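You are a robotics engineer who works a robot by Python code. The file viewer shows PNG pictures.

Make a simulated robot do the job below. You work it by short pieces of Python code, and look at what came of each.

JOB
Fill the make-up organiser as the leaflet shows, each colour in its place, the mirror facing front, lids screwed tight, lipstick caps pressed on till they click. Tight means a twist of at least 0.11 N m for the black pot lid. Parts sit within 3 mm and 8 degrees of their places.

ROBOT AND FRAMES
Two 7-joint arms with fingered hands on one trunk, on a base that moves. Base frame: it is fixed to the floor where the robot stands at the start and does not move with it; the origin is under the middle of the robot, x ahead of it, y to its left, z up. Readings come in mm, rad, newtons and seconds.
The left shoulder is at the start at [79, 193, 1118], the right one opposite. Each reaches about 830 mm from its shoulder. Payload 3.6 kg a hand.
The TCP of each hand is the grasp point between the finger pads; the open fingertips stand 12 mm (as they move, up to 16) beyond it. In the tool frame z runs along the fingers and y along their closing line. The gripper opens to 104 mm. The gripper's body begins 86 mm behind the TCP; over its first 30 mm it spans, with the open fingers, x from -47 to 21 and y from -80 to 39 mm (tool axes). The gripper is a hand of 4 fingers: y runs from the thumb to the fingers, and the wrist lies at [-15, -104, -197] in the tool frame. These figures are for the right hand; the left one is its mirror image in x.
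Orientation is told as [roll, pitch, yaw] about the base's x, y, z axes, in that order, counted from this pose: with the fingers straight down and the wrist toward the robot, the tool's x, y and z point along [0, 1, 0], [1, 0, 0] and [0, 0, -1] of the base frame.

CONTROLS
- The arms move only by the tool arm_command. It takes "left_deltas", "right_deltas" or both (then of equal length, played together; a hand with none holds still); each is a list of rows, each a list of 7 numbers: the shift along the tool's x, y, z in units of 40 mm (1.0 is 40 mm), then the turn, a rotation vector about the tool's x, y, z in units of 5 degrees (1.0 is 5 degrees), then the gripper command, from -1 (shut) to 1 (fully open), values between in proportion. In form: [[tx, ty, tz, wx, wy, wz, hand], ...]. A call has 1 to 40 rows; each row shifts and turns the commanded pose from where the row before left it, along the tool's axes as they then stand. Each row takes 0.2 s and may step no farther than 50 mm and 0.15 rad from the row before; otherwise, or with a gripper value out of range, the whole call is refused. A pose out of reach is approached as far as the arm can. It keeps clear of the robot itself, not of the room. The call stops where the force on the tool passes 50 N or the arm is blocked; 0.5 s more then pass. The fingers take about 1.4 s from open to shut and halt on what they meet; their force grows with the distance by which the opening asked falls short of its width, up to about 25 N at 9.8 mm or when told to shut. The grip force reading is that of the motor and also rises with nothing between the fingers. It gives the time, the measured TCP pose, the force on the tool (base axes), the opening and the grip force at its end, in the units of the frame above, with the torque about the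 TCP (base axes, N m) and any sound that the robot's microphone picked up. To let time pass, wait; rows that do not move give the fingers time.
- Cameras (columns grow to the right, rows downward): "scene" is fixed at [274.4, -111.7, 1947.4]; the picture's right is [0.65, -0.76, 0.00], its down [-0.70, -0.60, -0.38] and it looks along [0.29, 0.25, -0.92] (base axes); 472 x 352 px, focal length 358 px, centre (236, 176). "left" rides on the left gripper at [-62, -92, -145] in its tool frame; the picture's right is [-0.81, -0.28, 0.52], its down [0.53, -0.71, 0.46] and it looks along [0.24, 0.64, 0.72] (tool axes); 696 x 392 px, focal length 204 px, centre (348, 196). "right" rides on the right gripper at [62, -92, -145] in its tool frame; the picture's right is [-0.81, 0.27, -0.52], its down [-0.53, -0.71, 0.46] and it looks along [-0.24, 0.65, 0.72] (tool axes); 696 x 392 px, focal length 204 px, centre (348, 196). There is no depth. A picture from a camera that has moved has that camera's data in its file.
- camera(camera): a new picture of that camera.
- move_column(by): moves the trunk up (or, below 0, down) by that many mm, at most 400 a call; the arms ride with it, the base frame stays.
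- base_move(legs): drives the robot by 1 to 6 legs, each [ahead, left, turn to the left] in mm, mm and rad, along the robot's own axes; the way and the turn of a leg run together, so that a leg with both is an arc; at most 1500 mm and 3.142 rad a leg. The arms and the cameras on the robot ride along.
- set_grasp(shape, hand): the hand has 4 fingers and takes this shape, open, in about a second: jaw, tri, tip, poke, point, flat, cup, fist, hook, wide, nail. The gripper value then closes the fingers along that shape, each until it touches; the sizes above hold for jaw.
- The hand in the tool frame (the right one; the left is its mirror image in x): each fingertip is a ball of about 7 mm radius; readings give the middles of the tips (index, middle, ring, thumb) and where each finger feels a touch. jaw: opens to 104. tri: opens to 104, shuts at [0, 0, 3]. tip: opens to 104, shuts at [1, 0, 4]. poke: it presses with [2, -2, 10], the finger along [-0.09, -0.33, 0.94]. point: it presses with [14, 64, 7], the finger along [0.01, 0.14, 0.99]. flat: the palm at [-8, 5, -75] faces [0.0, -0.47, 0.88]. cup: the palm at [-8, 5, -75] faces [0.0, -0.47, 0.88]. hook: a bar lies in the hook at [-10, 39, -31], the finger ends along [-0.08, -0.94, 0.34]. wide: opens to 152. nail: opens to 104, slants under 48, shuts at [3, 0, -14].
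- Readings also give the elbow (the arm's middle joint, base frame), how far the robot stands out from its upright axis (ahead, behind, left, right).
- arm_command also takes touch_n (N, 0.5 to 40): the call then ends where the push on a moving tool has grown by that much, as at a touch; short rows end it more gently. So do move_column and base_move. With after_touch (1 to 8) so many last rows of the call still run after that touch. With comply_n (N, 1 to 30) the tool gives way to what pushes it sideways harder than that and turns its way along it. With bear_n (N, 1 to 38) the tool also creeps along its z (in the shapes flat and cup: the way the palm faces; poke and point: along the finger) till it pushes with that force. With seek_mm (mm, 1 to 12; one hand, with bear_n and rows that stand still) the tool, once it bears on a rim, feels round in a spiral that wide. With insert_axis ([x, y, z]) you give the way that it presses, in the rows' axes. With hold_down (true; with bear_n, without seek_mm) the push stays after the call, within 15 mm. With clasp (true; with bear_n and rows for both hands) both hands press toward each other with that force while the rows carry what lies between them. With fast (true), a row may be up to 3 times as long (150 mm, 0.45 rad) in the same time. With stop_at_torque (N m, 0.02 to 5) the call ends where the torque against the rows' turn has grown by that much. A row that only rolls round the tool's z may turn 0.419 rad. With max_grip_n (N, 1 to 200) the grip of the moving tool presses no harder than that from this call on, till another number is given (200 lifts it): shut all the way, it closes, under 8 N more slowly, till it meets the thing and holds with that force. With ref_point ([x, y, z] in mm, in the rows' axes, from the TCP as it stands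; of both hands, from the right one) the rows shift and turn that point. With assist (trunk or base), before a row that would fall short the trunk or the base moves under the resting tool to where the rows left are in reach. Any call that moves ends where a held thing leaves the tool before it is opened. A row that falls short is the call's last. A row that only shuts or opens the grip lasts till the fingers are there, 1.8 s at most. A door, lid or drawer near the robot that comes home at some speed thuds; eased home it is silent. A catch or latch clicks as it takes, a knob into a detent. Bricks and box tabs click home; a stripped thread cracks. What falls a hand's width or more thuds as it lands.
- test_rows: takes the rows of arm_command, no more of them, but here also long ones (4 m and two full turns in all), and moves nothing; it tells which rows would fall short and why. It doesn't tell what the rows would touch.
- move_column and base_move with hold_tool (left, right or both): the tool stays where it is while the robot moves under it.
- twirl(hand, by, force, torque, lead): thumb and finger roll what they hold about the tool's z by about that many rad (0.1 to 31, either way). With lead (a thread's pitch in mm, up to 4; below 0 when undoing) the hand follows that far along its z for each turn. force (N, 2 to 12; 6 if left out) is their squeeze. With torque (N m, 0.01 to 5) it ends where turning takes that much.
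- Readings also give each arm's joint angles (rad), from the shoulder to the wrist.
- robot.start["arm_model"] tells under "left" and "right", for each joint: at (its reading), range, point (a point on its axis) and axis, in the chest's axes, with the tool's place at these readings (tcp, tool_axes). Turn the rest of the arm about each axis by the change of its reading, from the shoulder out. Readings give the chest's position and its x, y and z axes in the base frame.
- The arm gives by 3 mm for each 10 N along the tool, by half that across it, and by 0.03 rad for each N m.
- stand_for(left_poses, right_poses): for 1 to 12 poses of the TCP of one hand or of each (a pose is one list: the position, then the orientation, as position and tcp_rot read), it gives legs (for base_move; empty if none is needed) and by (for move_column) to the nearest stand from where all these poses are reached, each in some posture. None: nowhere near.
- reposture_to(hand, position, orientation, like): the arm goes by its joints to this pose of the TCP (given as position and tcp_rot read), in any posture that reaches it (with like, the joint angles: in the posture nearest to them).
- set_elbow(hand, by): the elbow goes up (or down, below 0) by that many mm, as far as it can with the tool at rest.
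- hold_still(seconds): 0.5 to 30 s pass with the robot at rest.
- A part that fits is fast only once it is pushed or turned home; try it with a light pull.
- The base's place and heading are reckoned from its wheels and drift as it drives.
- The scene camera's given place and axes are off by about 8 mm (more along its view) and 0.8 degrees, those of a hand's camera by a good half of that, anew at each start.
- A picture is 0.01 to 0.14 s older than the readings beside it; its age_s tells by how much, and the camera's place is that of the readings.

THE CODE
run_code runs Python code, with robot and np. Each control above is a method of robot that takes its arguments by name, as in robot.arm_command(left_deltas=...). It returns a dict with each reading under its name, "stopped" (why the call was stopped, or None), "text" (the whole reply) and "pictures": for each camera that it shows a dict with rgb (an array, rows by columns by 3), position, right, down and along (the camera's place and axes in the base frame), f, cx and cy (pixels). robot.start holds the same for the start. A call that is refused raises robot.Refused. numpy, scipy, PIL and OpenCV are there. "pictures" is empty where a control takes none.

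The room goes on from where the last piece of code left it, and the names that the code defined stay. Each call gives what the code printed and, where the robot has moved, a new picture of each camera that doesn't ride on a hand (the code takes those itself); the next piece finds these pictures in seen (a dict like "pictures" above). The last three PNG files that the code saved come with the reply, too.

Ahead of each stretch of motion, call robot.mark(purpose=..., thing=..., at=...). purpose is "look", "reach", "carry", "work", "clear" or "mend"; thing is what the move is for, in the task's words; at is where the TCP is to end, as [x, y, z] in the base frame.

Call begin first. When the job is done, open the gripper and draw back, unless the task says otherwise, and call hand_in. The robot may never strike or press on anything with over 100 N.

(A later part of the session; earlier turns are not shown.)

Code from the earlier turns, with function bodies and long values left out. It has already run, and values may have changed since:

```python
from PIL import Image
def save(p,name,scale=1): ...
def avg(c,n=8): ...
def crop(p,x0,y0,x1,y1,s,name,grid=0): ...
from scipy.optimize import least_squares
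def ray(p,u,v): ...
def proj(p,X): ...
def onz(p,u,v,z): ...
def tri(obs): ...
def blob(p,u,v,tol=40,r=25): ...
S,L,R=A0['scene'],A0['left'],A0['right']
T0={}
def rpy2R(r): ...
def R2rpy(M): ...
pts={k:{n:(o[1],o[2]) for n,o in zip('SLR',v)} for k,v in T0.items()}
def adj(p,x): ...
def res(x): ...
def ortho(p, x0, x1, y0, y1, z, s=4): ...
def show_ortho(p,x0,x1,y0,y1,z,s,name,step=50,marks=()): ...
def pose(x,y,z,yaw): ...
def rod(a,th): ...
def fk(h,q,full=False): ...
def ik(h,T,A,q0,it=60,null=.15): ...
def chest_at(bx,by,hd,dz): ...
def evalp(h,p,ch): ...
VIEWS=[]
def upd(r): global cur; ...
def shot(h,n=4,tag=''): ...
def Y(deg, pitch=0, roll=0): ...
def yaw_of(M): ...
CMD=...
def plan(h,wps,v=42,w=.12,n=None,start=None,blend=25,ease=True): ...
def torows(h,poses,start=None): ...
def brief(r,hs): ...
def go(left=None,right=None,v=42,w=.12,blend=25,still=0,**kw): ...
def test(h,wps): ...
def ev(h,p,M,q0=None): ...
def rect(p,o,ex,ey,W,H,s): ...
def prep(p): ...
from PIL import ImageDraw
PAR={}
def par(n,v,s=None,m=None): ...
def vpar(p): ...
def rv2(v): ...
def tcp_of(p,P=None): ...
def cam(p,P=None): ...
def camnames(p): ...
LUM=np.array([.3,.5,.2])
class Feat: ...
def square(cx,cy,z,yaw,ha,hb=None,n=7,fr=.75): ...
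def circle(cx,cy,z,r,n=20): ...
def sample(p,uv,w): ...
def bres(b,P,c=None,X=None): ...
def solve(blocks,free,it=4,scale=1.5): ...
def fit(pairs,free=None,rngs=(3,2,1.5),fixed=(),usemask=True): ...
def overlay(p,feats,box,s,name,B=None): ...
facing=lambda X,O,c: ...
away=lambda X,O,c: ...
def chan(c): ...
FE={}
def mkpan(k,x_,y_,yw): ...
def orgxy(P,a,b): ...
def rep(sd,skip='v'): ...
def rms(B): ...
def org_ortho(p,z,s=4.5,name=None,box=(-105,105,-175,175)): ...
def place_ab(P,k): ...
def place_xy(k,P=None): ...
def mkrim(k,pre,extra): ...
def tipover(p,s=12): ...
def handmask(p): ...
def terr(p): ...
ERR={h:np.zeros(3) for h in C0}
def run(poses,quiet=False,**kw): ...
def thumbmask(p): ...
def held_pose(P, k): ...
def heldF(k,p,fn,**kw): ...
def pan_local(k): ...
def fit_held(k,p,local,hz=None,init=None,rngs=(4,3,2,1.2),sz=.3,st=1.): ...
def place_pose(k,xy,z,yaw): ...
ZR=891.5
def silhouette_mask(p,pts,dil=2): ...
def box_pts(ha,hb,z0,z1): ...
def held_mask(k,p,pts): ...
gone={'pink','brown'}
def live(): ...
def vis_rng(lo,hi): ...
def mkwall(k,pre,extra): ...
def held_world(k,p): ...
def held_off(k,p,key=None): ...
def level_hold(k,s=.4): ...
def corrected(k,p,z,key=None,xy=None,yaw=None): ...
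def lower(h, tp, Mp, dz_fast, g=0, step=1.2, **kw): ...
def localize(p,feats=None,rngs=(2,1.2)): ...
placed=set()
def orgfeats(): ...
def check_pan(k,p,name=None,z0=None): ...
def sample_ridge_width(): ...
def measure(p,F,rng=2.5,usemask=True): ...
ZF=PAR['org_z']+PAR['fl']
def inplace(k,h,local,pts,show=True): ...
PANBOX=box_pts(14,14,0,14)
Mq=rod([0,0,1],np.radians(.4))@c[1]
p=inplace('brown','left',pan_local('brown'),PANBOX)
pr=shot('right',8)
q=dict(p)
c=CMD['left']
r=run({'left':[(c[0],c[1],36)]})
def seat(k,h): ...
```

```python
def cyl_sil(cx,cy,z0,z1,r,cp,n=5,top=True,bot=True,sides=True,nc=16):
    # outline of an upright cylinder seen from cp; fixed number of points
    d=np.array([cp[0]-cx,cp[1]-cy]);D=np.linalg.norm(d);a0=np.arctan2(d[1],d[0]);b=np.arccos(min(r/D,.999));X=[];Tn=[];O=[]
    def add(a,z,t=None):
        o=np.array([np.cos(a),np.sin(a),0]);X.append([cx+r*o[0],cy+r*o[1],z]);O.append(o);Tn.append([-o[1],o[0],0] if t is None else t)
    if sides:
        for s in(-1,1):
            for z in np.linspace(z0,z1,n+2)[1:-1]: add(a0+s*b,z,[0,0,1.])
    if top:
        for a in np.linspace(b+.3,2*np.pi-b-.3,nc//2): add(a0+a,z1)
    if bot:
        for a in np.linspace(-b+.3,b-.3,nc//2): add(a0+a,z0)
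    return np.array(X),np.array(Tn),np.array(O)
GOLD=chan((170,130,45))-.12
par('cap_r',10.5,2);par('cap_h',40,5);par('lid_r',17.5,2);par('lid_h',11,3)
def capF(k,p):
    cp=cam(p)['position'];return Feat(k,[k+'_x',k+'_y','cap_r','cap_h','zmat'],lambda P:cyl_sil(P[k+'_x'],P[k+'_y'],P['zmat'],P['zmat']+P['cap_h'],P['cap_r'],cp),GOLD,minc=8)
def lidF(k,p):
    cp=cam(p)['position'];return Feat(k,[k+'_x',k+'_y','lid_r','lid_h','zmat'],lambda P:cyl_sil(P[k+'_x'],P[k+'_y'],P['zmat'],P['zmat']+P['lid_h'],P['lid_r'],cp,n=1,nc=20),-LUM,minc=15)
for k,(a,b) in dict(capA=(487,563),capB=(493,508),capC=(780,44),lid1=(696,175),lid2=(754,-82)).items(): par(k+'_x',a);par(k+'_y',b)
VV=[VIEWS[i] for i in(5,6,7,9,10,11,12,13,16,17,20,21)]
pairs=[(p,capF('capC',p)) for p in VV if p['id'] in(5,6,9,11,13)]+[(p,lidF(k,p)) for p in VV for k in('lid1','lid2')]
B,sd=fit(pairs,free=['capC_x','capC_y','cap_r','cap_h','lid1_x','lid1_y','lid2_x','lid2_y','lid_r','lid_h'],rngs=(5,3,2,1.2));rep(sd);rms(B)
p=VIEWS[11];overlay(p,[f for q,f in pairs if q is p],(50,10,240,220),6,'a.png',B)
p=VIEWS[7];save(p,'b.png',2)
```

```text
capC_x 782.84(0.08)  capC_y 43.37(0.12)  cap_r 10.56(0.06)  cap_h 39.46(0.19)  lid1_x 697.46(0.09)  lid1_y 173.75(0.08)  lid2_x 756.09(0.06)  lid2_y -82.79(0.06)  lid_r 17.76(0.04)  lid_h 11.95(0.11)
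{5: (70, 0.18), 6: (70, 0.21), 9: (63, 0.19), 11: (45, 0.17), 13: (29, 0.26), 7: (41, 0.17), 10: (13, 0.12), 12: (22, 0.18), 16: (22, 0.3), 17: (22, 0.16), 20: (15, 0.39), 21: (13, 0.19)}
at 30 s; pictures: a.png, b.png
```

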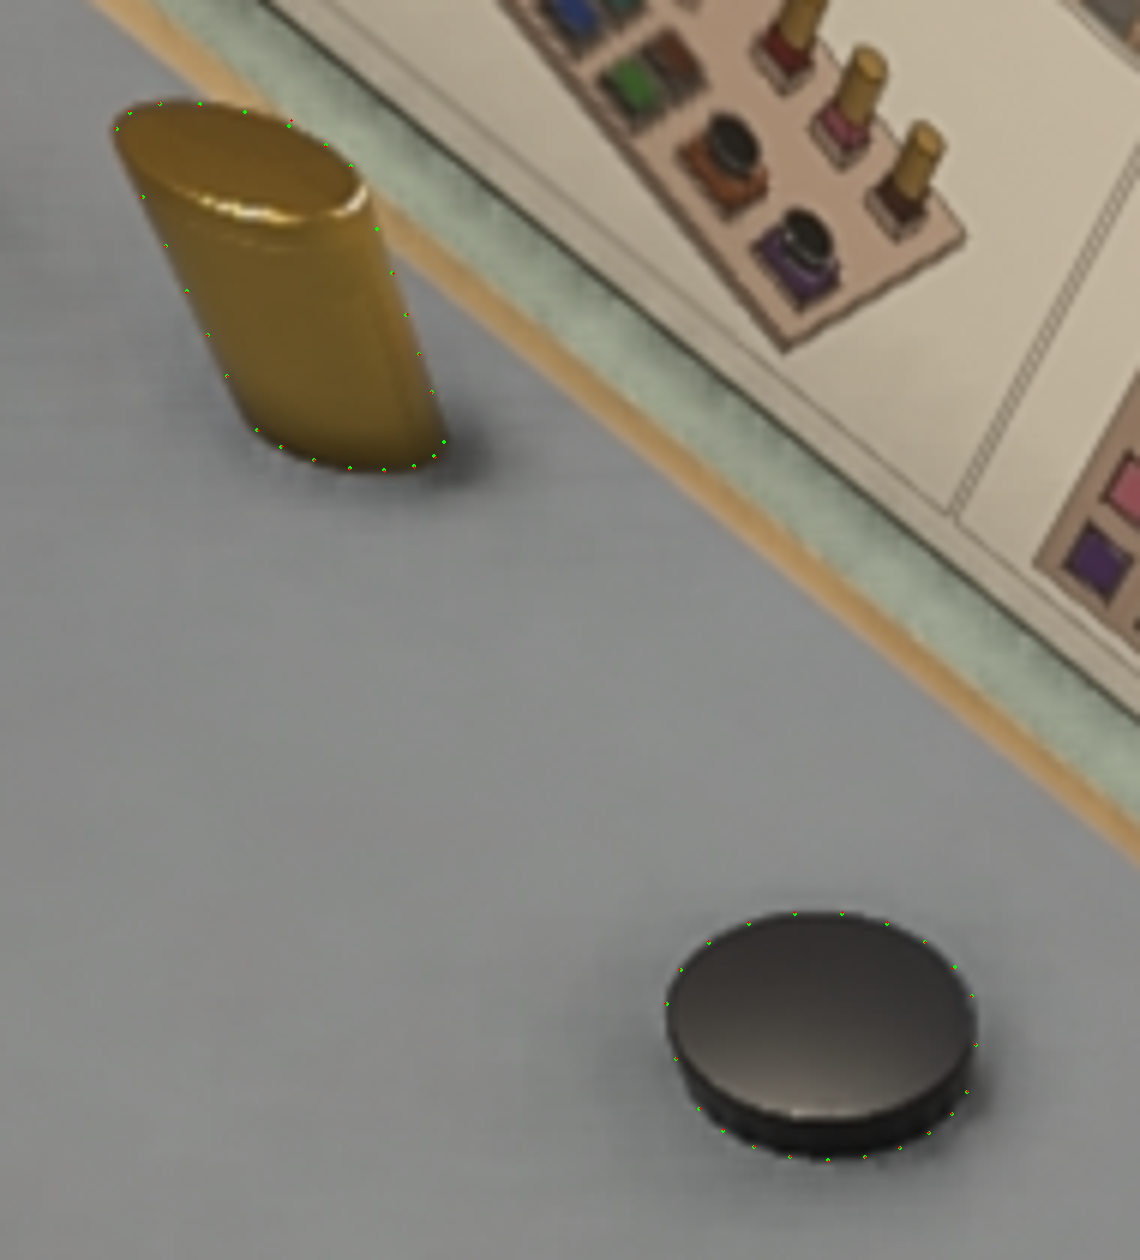

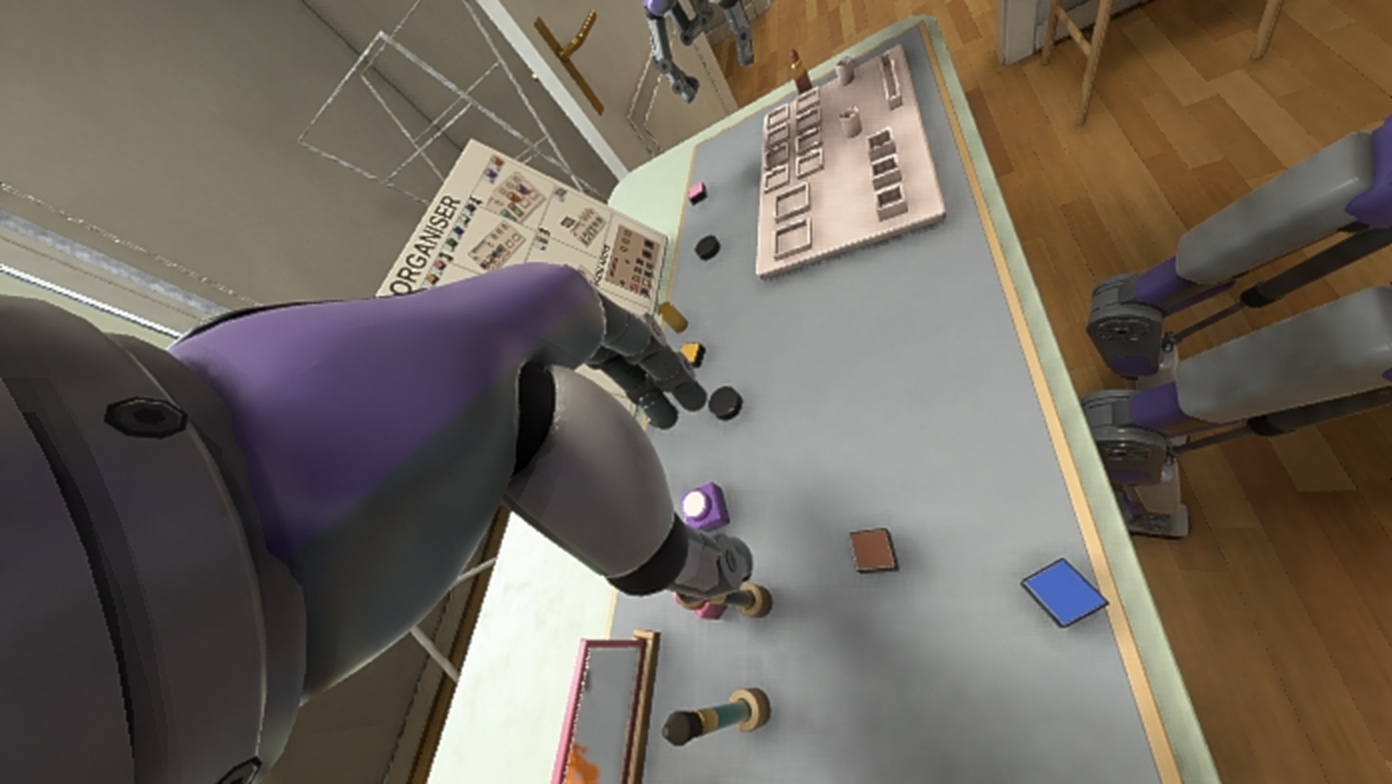

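```python
ZM=870.3
def reach_pan(k,yaw,via,opening=42,zt=15.0):
    tg=np.array([PAR[k+'_x'],PAR[k+'_y'],ZM+zt]);M=Y(yaw)
    robot.mark(purpose='reach',thing=k+' pan',at=list(tg))
    return go(left=via+[(tg+[0,0,55],M,opening),(tg,M,opening)],blend=20)
def refit_obj(k,p,Fs,names,rngs=(3,2,1.2)):
    vpar(p);p['xmask']=thumbmask(p);B,sd=fit([(p,F) for F in Fs],free=names,rngs=rngs,usemask=False);p.pop('xmask');return B,sd
def pinch_pan(k,h='left',zt=15.0,grip=8):
    p=shot(h,4);vpar(p);B,sd=refit_obj(k,p,FE[k],[k+'_x',k+'_y',k+'_a']);T,M=tcp_of(p)
    d=np.array([PAR[k+'_x'],PAR[k+'_y'],ZM+zt])-T;da=(PAR[k+'_a']-yaw_of(M)+45)%90-45;print('correction',d,'%.1f'%da,sum(len(b['idx']) for b in B))
    a=np.array(overlay(p,FE[k],(295,185,405,295),7,None,B))
    assert np.linalg.norm(d)<6 and abs(da)<12
    c=CMD[h];q=c[0]+d;Mq=rod([0,0,1],np.radians(np.clip(da,-8,8)))@c[1]
    r=run({h:[(q,Mq,37),(q,Mq,0)]},max_grip_n=grip)
    p=shot(h,4);vpar(p);gone.add(k)
    Fs,B=fit_held(k,p,pan_local(k),tcp_of(p)[0][2]-ZM,st=.3);level_hold(k)
    Image.fromarray(np.hstack([a,np.array(overlay(p,Fs,(295,185,405,295),7,None,B))])).save('a.png')
c=CMD['left'][0]
r=reach_pan('gold',PAR['gold_a']-90,[(c+[0,0,45],None,38)])
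pinch_pan('gold')
```

```text
t 33.0 stopped None
 left pos [751.8 104.3 884.3] err [-0.63  2.27 -1.  ] rot_err [-0.16  0.08  0.47] yaw -98.9 F [-0.2, 0.4, -0.1] Tq [-0.03, 0.0, -0.01] w 40.3 gf 0.1 q [ 1.07  0.72 -0.46  1.33  1.47 -1.55 -1.24] elbow [ 513.  306. 1048.]
  | left joints allow a turn about the tool's z of: [1.92, -2.618]
correction [ 1.15 -2.22  1.47] -0.4 29
t 34.3 stopped None
 left pos [752.8 102.  886.5] err [-0.78  2.19 -0.27] rot_err [-0.29 -0.01  0.26] yaw -99.5 F [-0.4, 0.9, 0.0] Tq [-0.03, 0.04, 0.01] w 25.0 gf 8.1 q [ 1.09  0.72 -0.47  1.32  1.47 -1.56 -1.25] elbow [ 515.  303. 1049.]
  | left_touch: [[-9.2, 11.6, 4.5], [9.3, 12.3, 3.6], -, [-0.5, -15.0, 2.6]]
  | left joints allow a turn about the tool's z of: [1.92, -2.618]
gold in hand: x -0.01(0.14) y -2.01(0.21) z 16.13(0.29) a -1.04(0.59) rx 0.08(0.28) ry -0.17(0.28) n 33 res 0.13
at 34 s; pictures: scene, a.png
```

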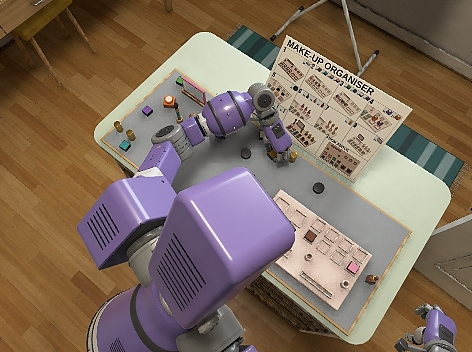

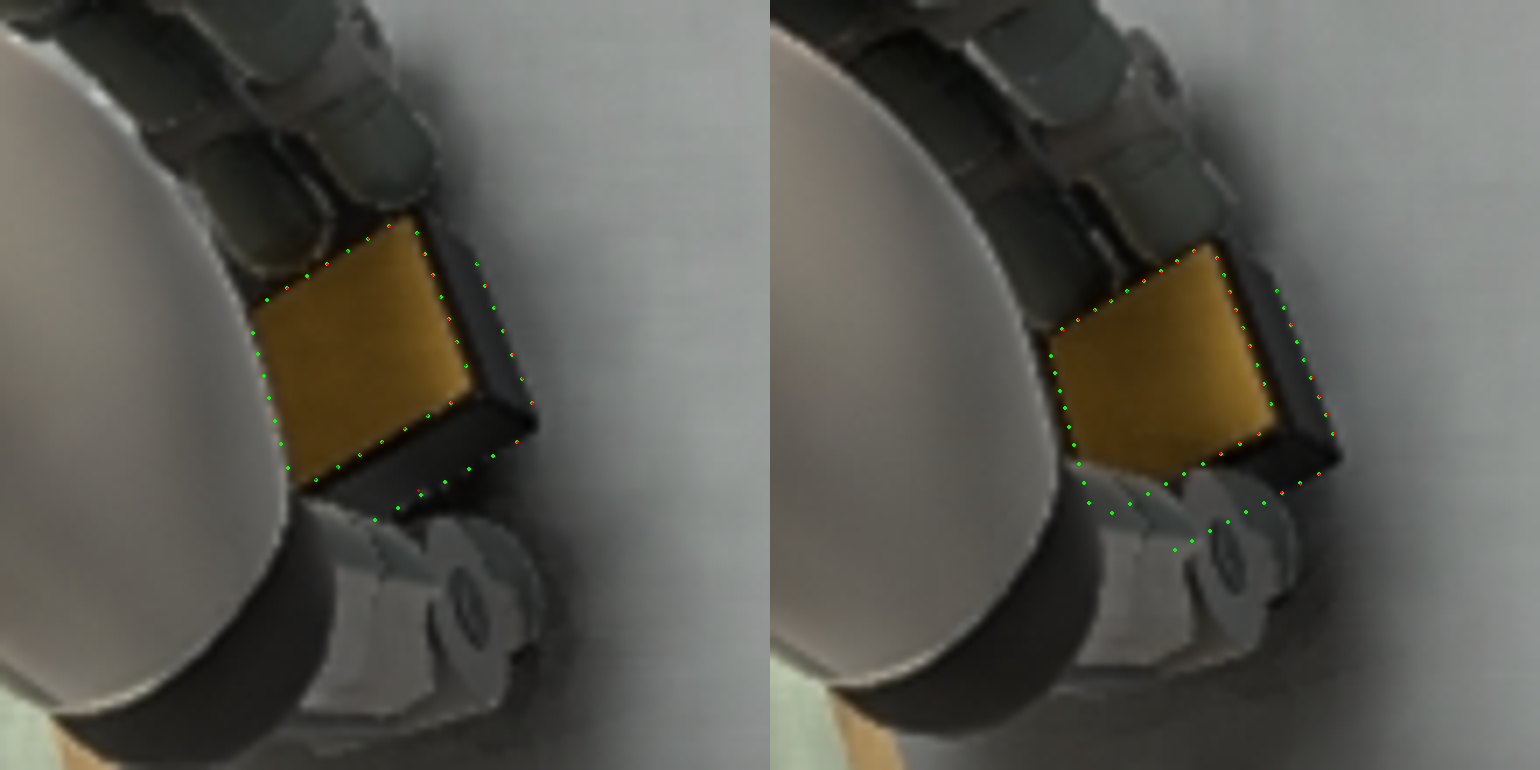

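```python
def carry_pan(k,via,yaw=-90,h='left',lift=45):
    tp,Mp=place_pose(k,place_xy(k),ZR+7,PAR['org_a']+yaw)
    robot.mark(purpose='carry',thing=k+' pan',at=list(tp-[0,0,10]))
    c=CMD[h][0];tp=tp-ERRP
    r=go(**{h:[(c+[0,0,lift],None,0)]+via+[(tp+[0,6,30],Mp,0),(tp,Mp,0)]},blend=18)
    p=shot(h,6);vpar(p);p['xmask']=held_mask(k,p,PANBOX)
    B=localize(p,rngs=(3,2,1.2));rms(B);Fs,B2=fit_held(k,p,pan_local(k),rngs=(3,2,1.2));held_off(k,p)
    overlay(p,orgfeats()+Fs,(290,150,450,310),7,'a.png',B+B2);return p
ERRP=np.array([.3,.8,0])
pl=carry_pan('gold',[])
```

```text
t 37.3 stopped None
 left pos [ 610.1 -256.8  913. ] err [ 1.12  0.05 -1.63] rot_err [0.02 0.05 0.36] yaw -86.5 F [-0.8, -0.6, 0.2] Tq [-0.01, 0.0, -0.04] w 24.5 gf 8.6 q [ 1.18  0.08 -0.88  1.58  0.83 -1.36 -0.23] elbow [ 520.  104. 1011.]
  | left_touch: [[-9.3, 12.6, 3.4], [9.1, 12.5, 2.5], -, [-0.7, -15.0, 3.0]]
  | left joints allow a turn about the tool's z of: [1.396, -1.745]
{29: (173, 0.21)}
gold in hand: x 0.27(0.19) y -1.23(0.23) z 16.13(0.29) a -2.91(0.66) rx 0.06(0.39) ry 0.05(0.39) n 21 res 0.06
off from place [ 1.99 -1.41]  z 897.2  yaw off -1.54 tilt [-0.22  0.1 ]
at 37 s; pictures: scene, a.png
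```

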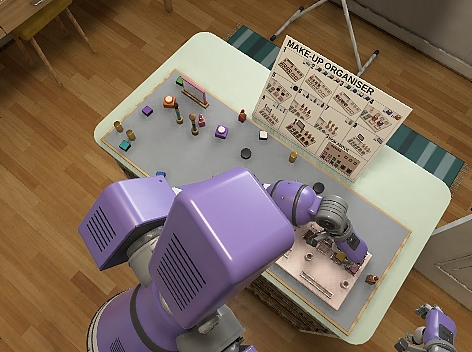

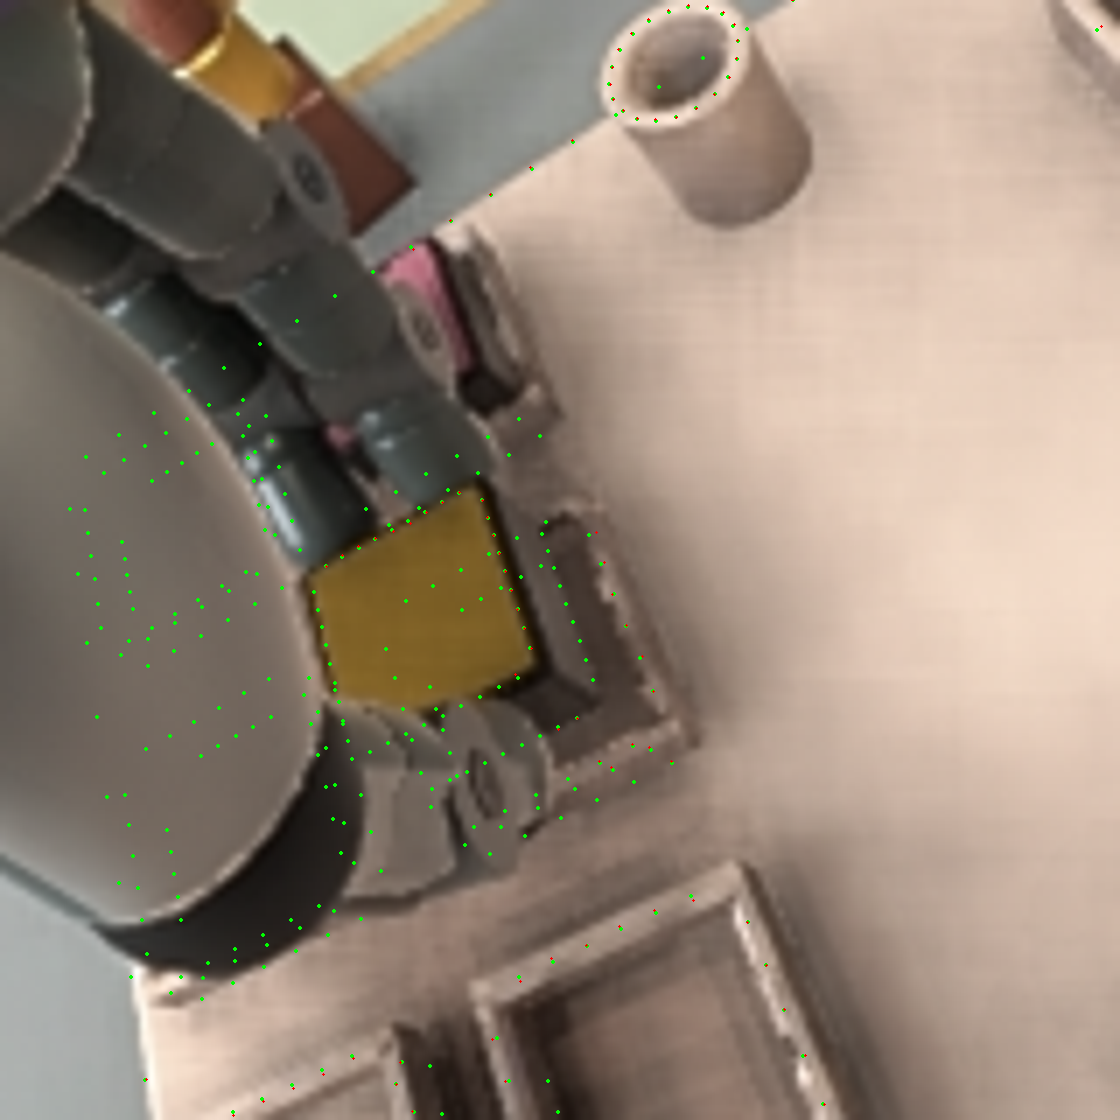

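```python
def insert_pan(k,p,h='left'):
    tp,Mp=corrected(k,p,ZF+2.8)
    zmin=891.4+12.4-ERR[h][2]
    tp[2]=max(tp[2],zmin)
    r=lower(h,tp,Mp,892.8-ZF-2.8 if CMD[h][0][2]-tp[2]>7 else 3.5,touch_n=3)
    return inplace(k,h,pan_local(k),PANBOX)
p=insert_pan('gold',pl)
```

```text
off from place [ 1.99 -1.41]  z 897.2  yaw off -1.54 tilt [-0.22  0.1 ]
t 39.0 stopped None
 left pos [ 607.3 -255.   904.6] err [ 0.22  0.47 -0.64] rot_err [-0.19 -0.12 -0.03] yaw -85.4 F [0.4, -1.1, -0.2] Tq [-0.02, -0.01, -0.02] w 23.5 gf 7.7 q [ 1.15  0.08 -0.89  1.6   0.8  -1.35 -0.2 ] elbow [ 519.  106. 1009.]
  | left_touch: [[-8.7, 11.9, 4.1], [9.0, 13.1, 3.4], -, [-0.2, -14.9, 3.2]]
  | left joints allow a turn about the tool's z of: [1.396, -1.745]
gold in hand: x 0.40(0.17) y -1.32(0.23) z 16.22(0.29) a -2.90(0.63) rx 0.10(0.39) ry 0.08(0.37) n 27 res 0.12
off from place [-0.56 -0.22]  z 888.9  yaw off -0.26 tilt [-0.22  0.07]
at 39 s; pictures: scene, a.png
```

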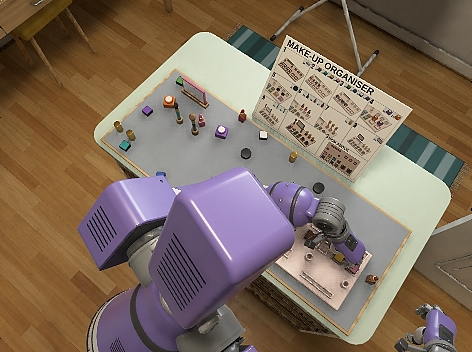

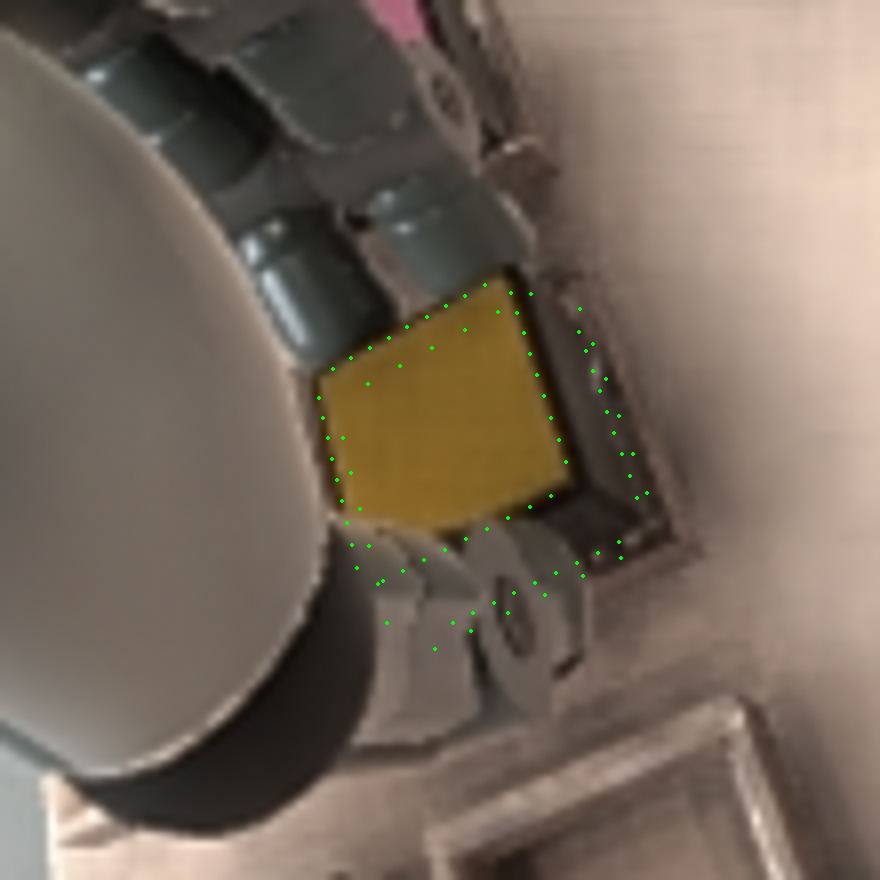

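```python
def release(k,h='left',op=35):
    robot.mark(purpose='clear',thing=k+' pan',at=list(CMD[h][0]+[0,0,45]))
    c=CMD[h];r=run({h:[(c[0],c[1],op)]},quiet=True);seat(k,h)
release('gold')
def side_view(pv,ph,xt,name,s=6):
    T,M=tcp_of(ph);c=cam(pv);o=T+M@np.array([xt,80,-130]);im=rect(c,o,-M[:,1],M[:,2],170,150,s)
    im=Image.fromarray(np.clip(255*(np.clip(im,0,255)/255)**.7,0,255).astype(np.uint8));d=ImageDraw.Draw(im)
    for y in range(-80,81,10): d.line([((80-y)*s,0),((80-y)*s,150*s)],fill=(0,120,0));d.text(((80-y)*s+2,2),str(y),fill=(255,255,0))
    for z in range(-120,21,10): d.line([(0,(z+130)*s),(170*s,(z+130)*s)],fill=(0,120,0));d.text((2,(z+130)*s+2),str(z),fill=(255,255,0))
    im.save(name)
side_view(VIEWS[17],VIEWS[16],-25,'b.png')
# scene camera, re-registered on known points in the present frame
sp={'blue':(T0['blue'][0][1:],(PAR['blue_x'],PAR['blue_y'],884.2)),'brown':(T0['brown'][0][1:],(556.05,315.0,884.2)),'gold':(T0['gold'][0][1:],(752.4,102.0,884.2)),'white':(T0['white'][0][1:],(PAR['white_x'],PAR['white_y'],884.2)),'purple':(T0['purple'][0][1:],(PAR['purple_x'],PAR['purple_y'],884.2)),'pink':(blob(S,361.5,205),(794.7,-220.1,884.2))}
for k,(a,b) in dict(oFL=(100,170),oNL=(-100,170),oNR=(-100,-170)).items(): sp[k]=(pts[k]['S'],orgxy(PAR,a,b)+(883.5,))
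def rs(x): 
    c=adj(S,x);return np.r_[np.concatenate([(proj(c,X)-uv)/.3 for uv,X in sp.values()]),x[:3]/10,x[3:]/.02]
so=least_squares(rs,np.zeros(6));SC=adj(S,so.x);print(so.x[:3],np.degrees(so.x[3:]),so.fun[:-6]*.3)
for k,(u,v,z) in dict(teal=T0['teal'][0][1:]+(884.2,),green=(180,80.5,884.2),capAtop=(117.3,124.3,909),capBtop=(129.3,133,909),capAb=(119.8,129.3,872),capBb=(132.2,137.3,872),brownlip=(370,280,885),pinklip=(201.7,124,872),redlip=(242.3,119,872),brT=(179.8,121,872),brK=(195.3,132,872),ppot=T0['ppot'][0][1:]+(900,),opot=T0['opot'][0][1:]+(900,)).items(): print(k,onz(SC,u,v,z))
show_ortho(SC,410,620,440,610,884,6,'c.png',10)
```

```text
gold seat: off [-0.36 -0.39] dz 1.0 yaw 0.5 tilt 1.3 0.0
[-1.32  1.55 18.62] [-1.56  0.06 -0.38] [ 0.17  0.04  0.03  0.06 -0.28 -0.01  0.39  0.28 -0.21  0.06 -0.3  -0.26  0.27 -0.45 -0.15 -0.3   0.06  0.54]
teal [455.19 499.55 884.2 ]
green [763.66 537.32 884.2 ]
capAtop [488.48 559.99 909.  ]
capBtop [491.62 506.11 909.  ]
capAb [488.13 562.64 872.  ]
capBb [494.19 508.28 872.  ]
brownlip [ 615.32 -364.33  885.  ]
pinklip [686.36 363.66 872.  ]
redlip [793.6  269.38 872.  ]
brT [645.64 429.29 872.  ]
brK [648.77 359.35 872.  ]
ppot [703.93 287.81 900.  ]
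opot [675.18 504.53 900.  ]
at 40 s; pictures: scene, a.png, b.png, c.png
```

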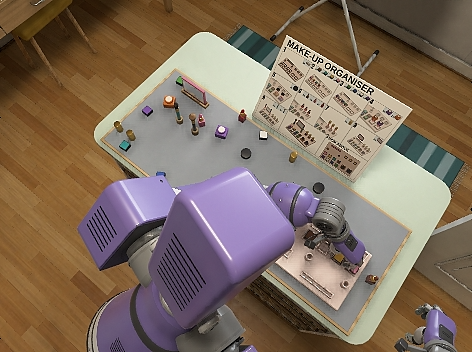

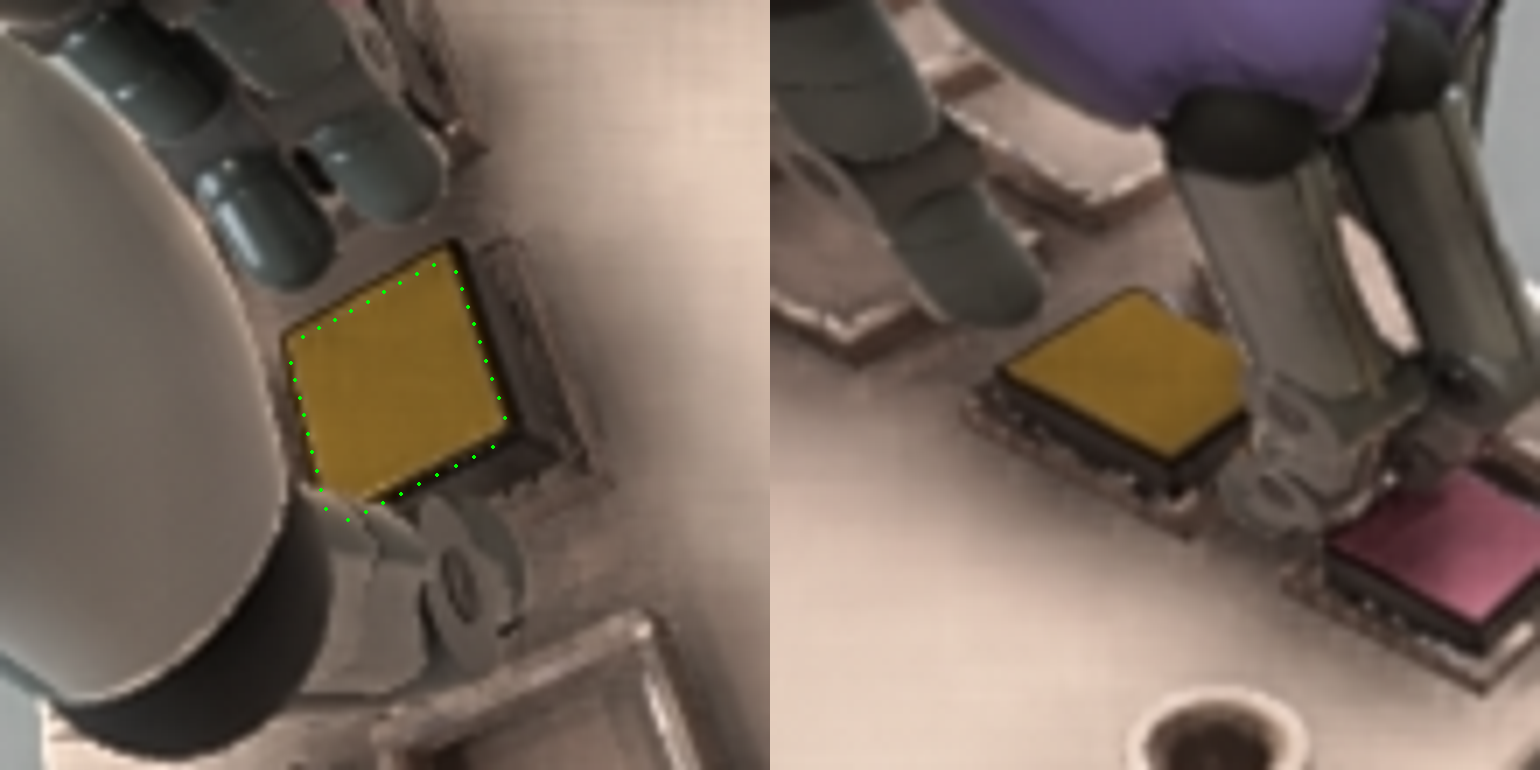

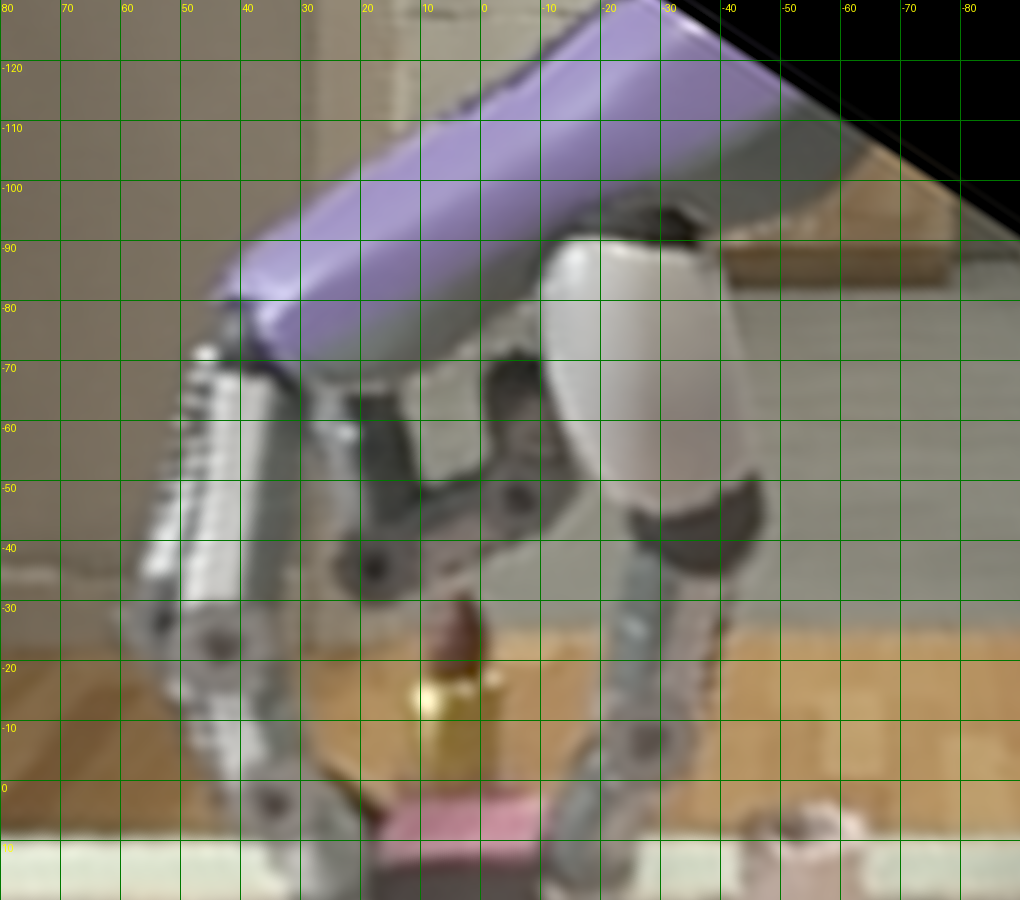

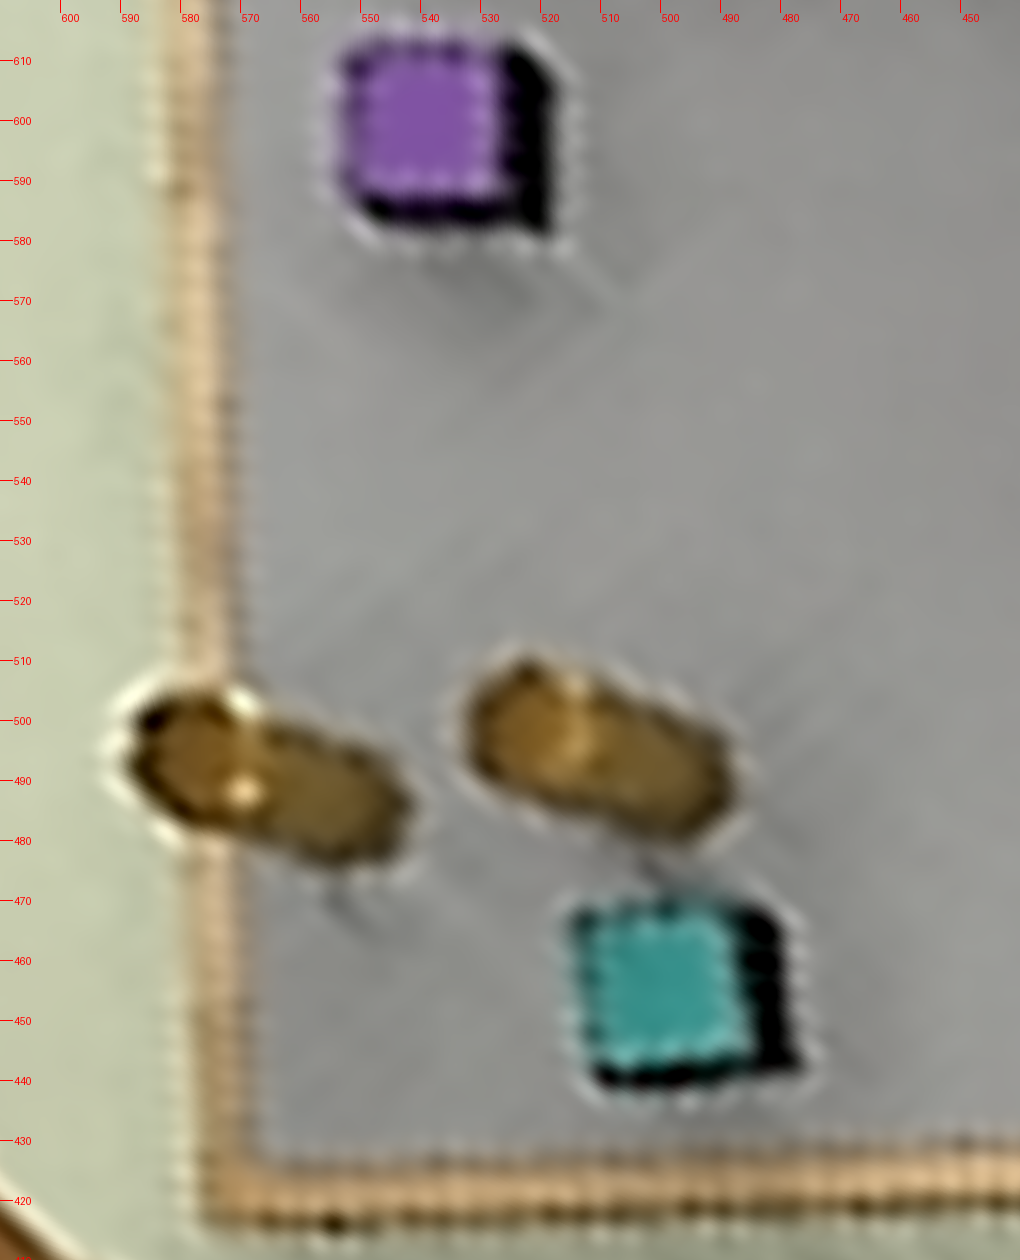

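```python
def go(left=None,right=None,v=42,w=.12,blend=25,still=0,check=True,**kw):
    W={h:x for h,x in(('left',left),('right',right)) if x}
    n=max(len(plan(h,x,v,w,blend=blend)) for h,x in W.items())
    PP={h:plan(h,x,v,w,n=n,blend=blend) for h,x in W.items()}
    for h in PP: PP[h]=PP[h]+[PP[h][-1]]*still
    if check:
        t=robot.test_rows(**{h+'_deltas':torows(h,x) for h,x in PP.items()})['text']
        if 'every row is in reach' not in t: raise RuntimeError(t)
    return run(PP,**kw)
par('teal_x',455.2);par('teal_y',499.5);par('teal_a',8);par('capB_x',492.5);par('capB_y',507);par('capA_x',488.3);par('capA_y',561)
c=CMD['left'][0];tg=np.array([455.2,499.5,ZM+15])
robot.mark(purpose='reach',thing='teal pan',at=list(tg))
r=go(left=[(c+[0,0,45],None,38),((598,80,950),Y(-90),42),((540,330,950),Y(-86),42),(tg+[0,0,62],Y(-82),42),(tg+[0,0,38],Y(-82),42)],blend=22)
pl=shot('left',6);vpar(pl)
B,sd=refit_obj('teal',pl,FE['teal'],['teal_x','teal_y','teal_a']);rep(sd)
overlay(pl,FE['teal']+[capF('capB',pl),capF('capA',pl)],(250,170,450,390),6,'a.png',B)
```

```text
t 45.4 stopped None
 left pos [453.5 498.5 921.1] err [-1.7 -1.  -2.2] rot_err [-0.11 -0.02  0.3 ] yaw -81.7 F [-0.8, -0.5, -0.4] Tq [-0.03, 0.01, -0.02] w 40.3 gf 0.1 q [-0.7   0.86  1.22  1.48  1.89 -1.76 -1.85] elbow [ 207.  448. 1133.]
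  | left joints allow a turn about the tool's z of: [1.571, -3.142]
teal_x 454.71(0.13)  teal_y 499.08(0.12)  teal_a 7.95(0.82)
at 45 s; pictures: scene, a.png
```

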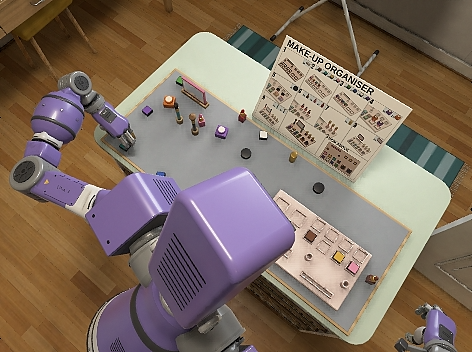

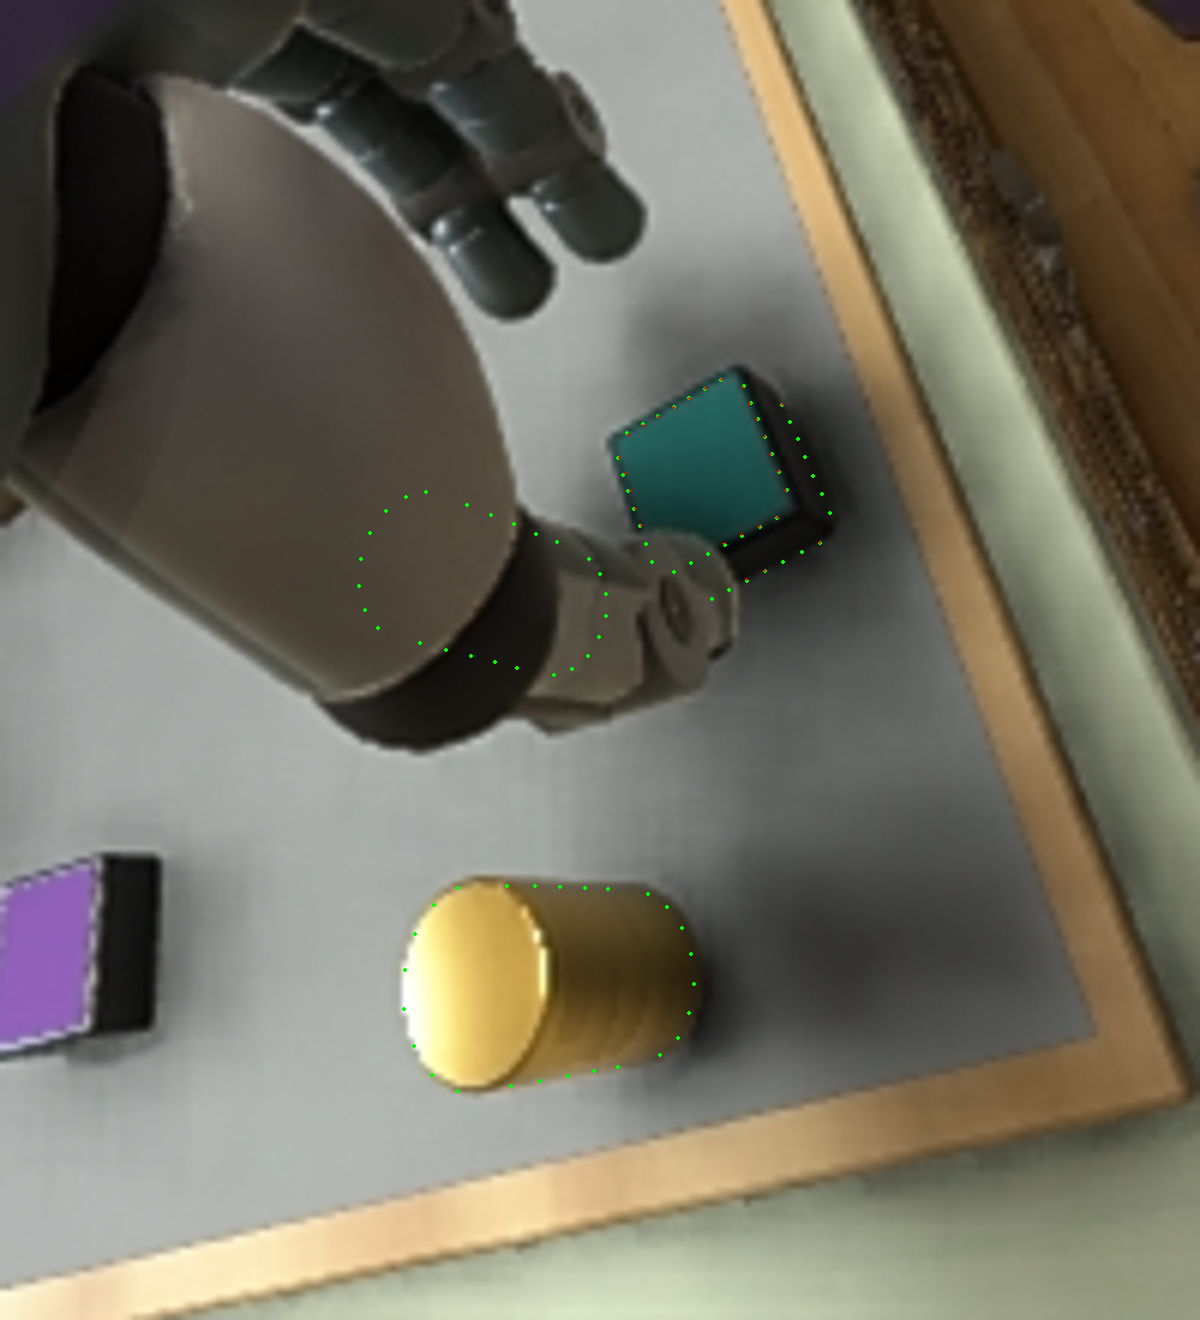

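```python
T,M=tcp_of(pl);ERR['left']=T-CMD['left'][0]
tg=np.array([PAR['teal_x'],PAR['teal_y'],ZM+15])+M@np.array([-.5,1.3,0])-ERR['left']
Mg=Y(PAR['teal_a']-90)@M.T@CMD['left'][1]
r=go(left=[(tg+[0,0,12],Mg,39)],v=14,quiet=True)
r=run({'left':[(tg+[0,0,k],Mg,39) for k in(8,4,0)]},touch_n=2)
def pinch_pan(k,h='left',zt=15.0,grip=8):
    p=shot(h,4);vpar(p);B,sd=refit_obj(k,p,FE[k],[k+'_x',k+'_y',k+'_a']);T,M=tcp_of(p)
    d=np.array([PAR[k+'_x'],PAR[k+'_y'],ZM+zt])+M@np.array([0,1.3 if h=='left' else -.5,0])-T;da=(PAR[k+'_a']-yaw_of(M)+45)%90-45;print('correction',d,'%.1f'%da,sum(len(b['idx']) for b in B))
    a=np.array(overlay(p,FE[k],(295,185,405,295),7,None,B))
    assert np.linalg.norm(d)<6 and abs(da)<12
    c=CMD[h];q=c[0]+d;Mq=rod([0,0,1],np.radians(np.clip(da,-8,8)))@c[1]
    r=run({h:([(q,Mq,35)] if np.linalg.norm(d)>1 or abs(da)>2 else [])+[(q if np.linalg.norm(d)>1 or abs(da)>2 else c[0],Mq if np.linalg.norm(d)>1 or abs(da)>2 else c[1],0)]},max_grip_n=grip)
    p=shot(h,4);vpar(p);gone.add(k)
    Fs,B=fit_held(k,p,pan_local(k),tcp_of(p)[0][2]-ZM,st=.3);level_hold(k)
    Image.fromarray(np.hstack([a,np.array(overlay(p,Fs,(295,185,405,295),7,None,B))])).save('a.png')
if not r['stopped']: pinch_pan('teal')
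```

```text
t 47.4 stopped None
 left pos [454.  496.4 886.2] err [-2.82 -1.63 -0.73] rot_err [-0.4   0.07 -0.01] yaw -82.4 F [0.6, 0.1, -0.4] Tq [0.03, -0.01, 0.0] w 38.6 gf 0.1 q [-0.65  0.86  1.1   1.44  1.86 -1.7  -1.91] elbow [ 211.  443. 1124.]
  | left joints allow a turn about the tool's z of: [1.571, -3.316]
correction [ 0.98  0.73 -0.9 ] 0.6 22
t 48.7 stopped None
 left pos [454.3 497.6 884.1] err [-3.51 -1.16 -1.93] rot_err [-0.23  0.03  0.04] yaw -81.8 F [-0.1, 0.9, 0.4] Tq [-0.03, 0.03, 0.03] w 24.8 gf 7.7 q [-0.64  0.86  1.1   1.44  1.86 -1.7  -1.9 ] elbow [ 213.  449. 1119.]
  | left_touch: [[-8.7, 13.3, 4.5], [9.0, 13.1, 3.7], -, [0.4, -15.2, 3.3]]
  | left joints allow a turn about the tool's z of: [1.571, -3.316]
teal in hand: x 0.58(0.17) y -1.18(0.22) z 14.68(0.29) a -1.01(0.67) rx 0.03(0.28) ry 0.03(0.30) n 23 res 0.10
at 49 s; pictures: scene, a.png
```

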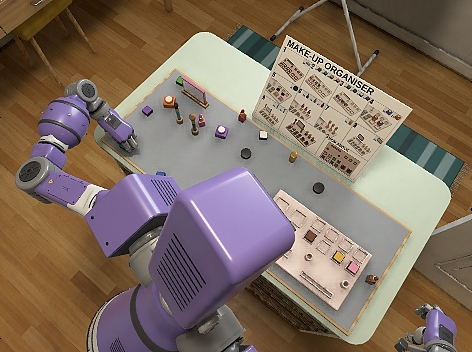

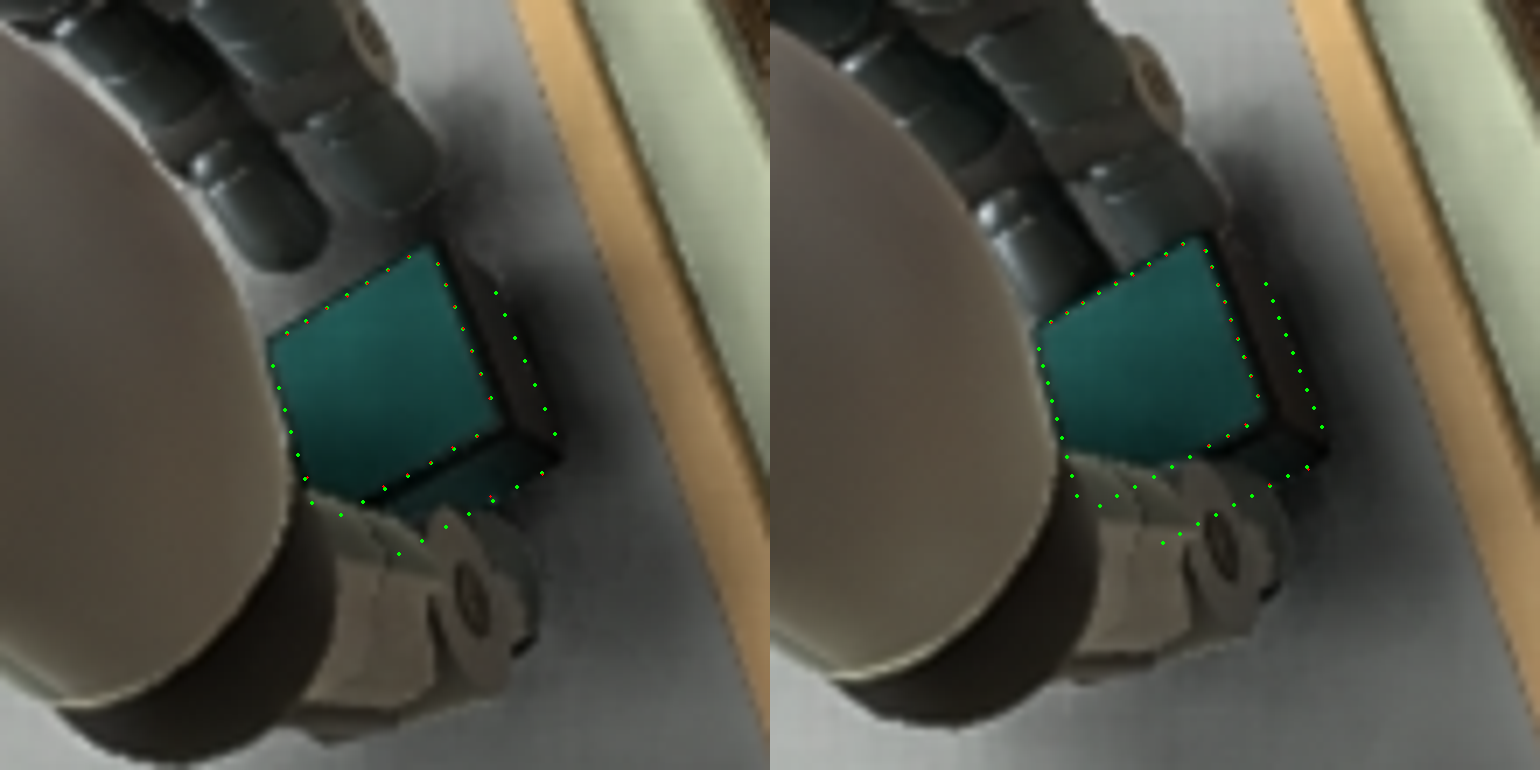

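```python
pl=carry_pan('teal',[((540,330,950),Y(-86),0),((598,80,950),Y(-88),0)],lift=62)
```

```text
t 52.5 stopped stopped in row 13 (left hand): the held thing left the tool; the commanded pose is now the measured one
 left pos [584.8 125.6 950.4] err [-2.54 -0.34  0.4 ] rot_err [-0.17 -0.06  0.41] yaw -87.3 F [0.0, 0.2, 0.9] Tq [0.01, -0.02, -0.03] w 7.3 gf 0.0 q [ 0.41  1.38 -0.15  2.24  1.71 -1.04 -0.69] elbow [ 406.  444. 1155.]
  | left joints allow a turn about the tool's z of: [3.142, -0.698]
  | stopped in row 13 (left hand): the held thing left the tool; the commanded pose is now the measured one
{36: (266, 0.18)}
teal in hand: x 3.97(0.32) y 0.96(0.40) z 14.63(0.30) a 5.50(2.87) rx 0.01(0.40) ry -0.11(0.39) n 4 res 0.30
off from place [-18.24 329.88]  z 935.7  yaw off 6.06 tilt [-0.   0.2]
at 53 s; pictures: scene, a.png
```

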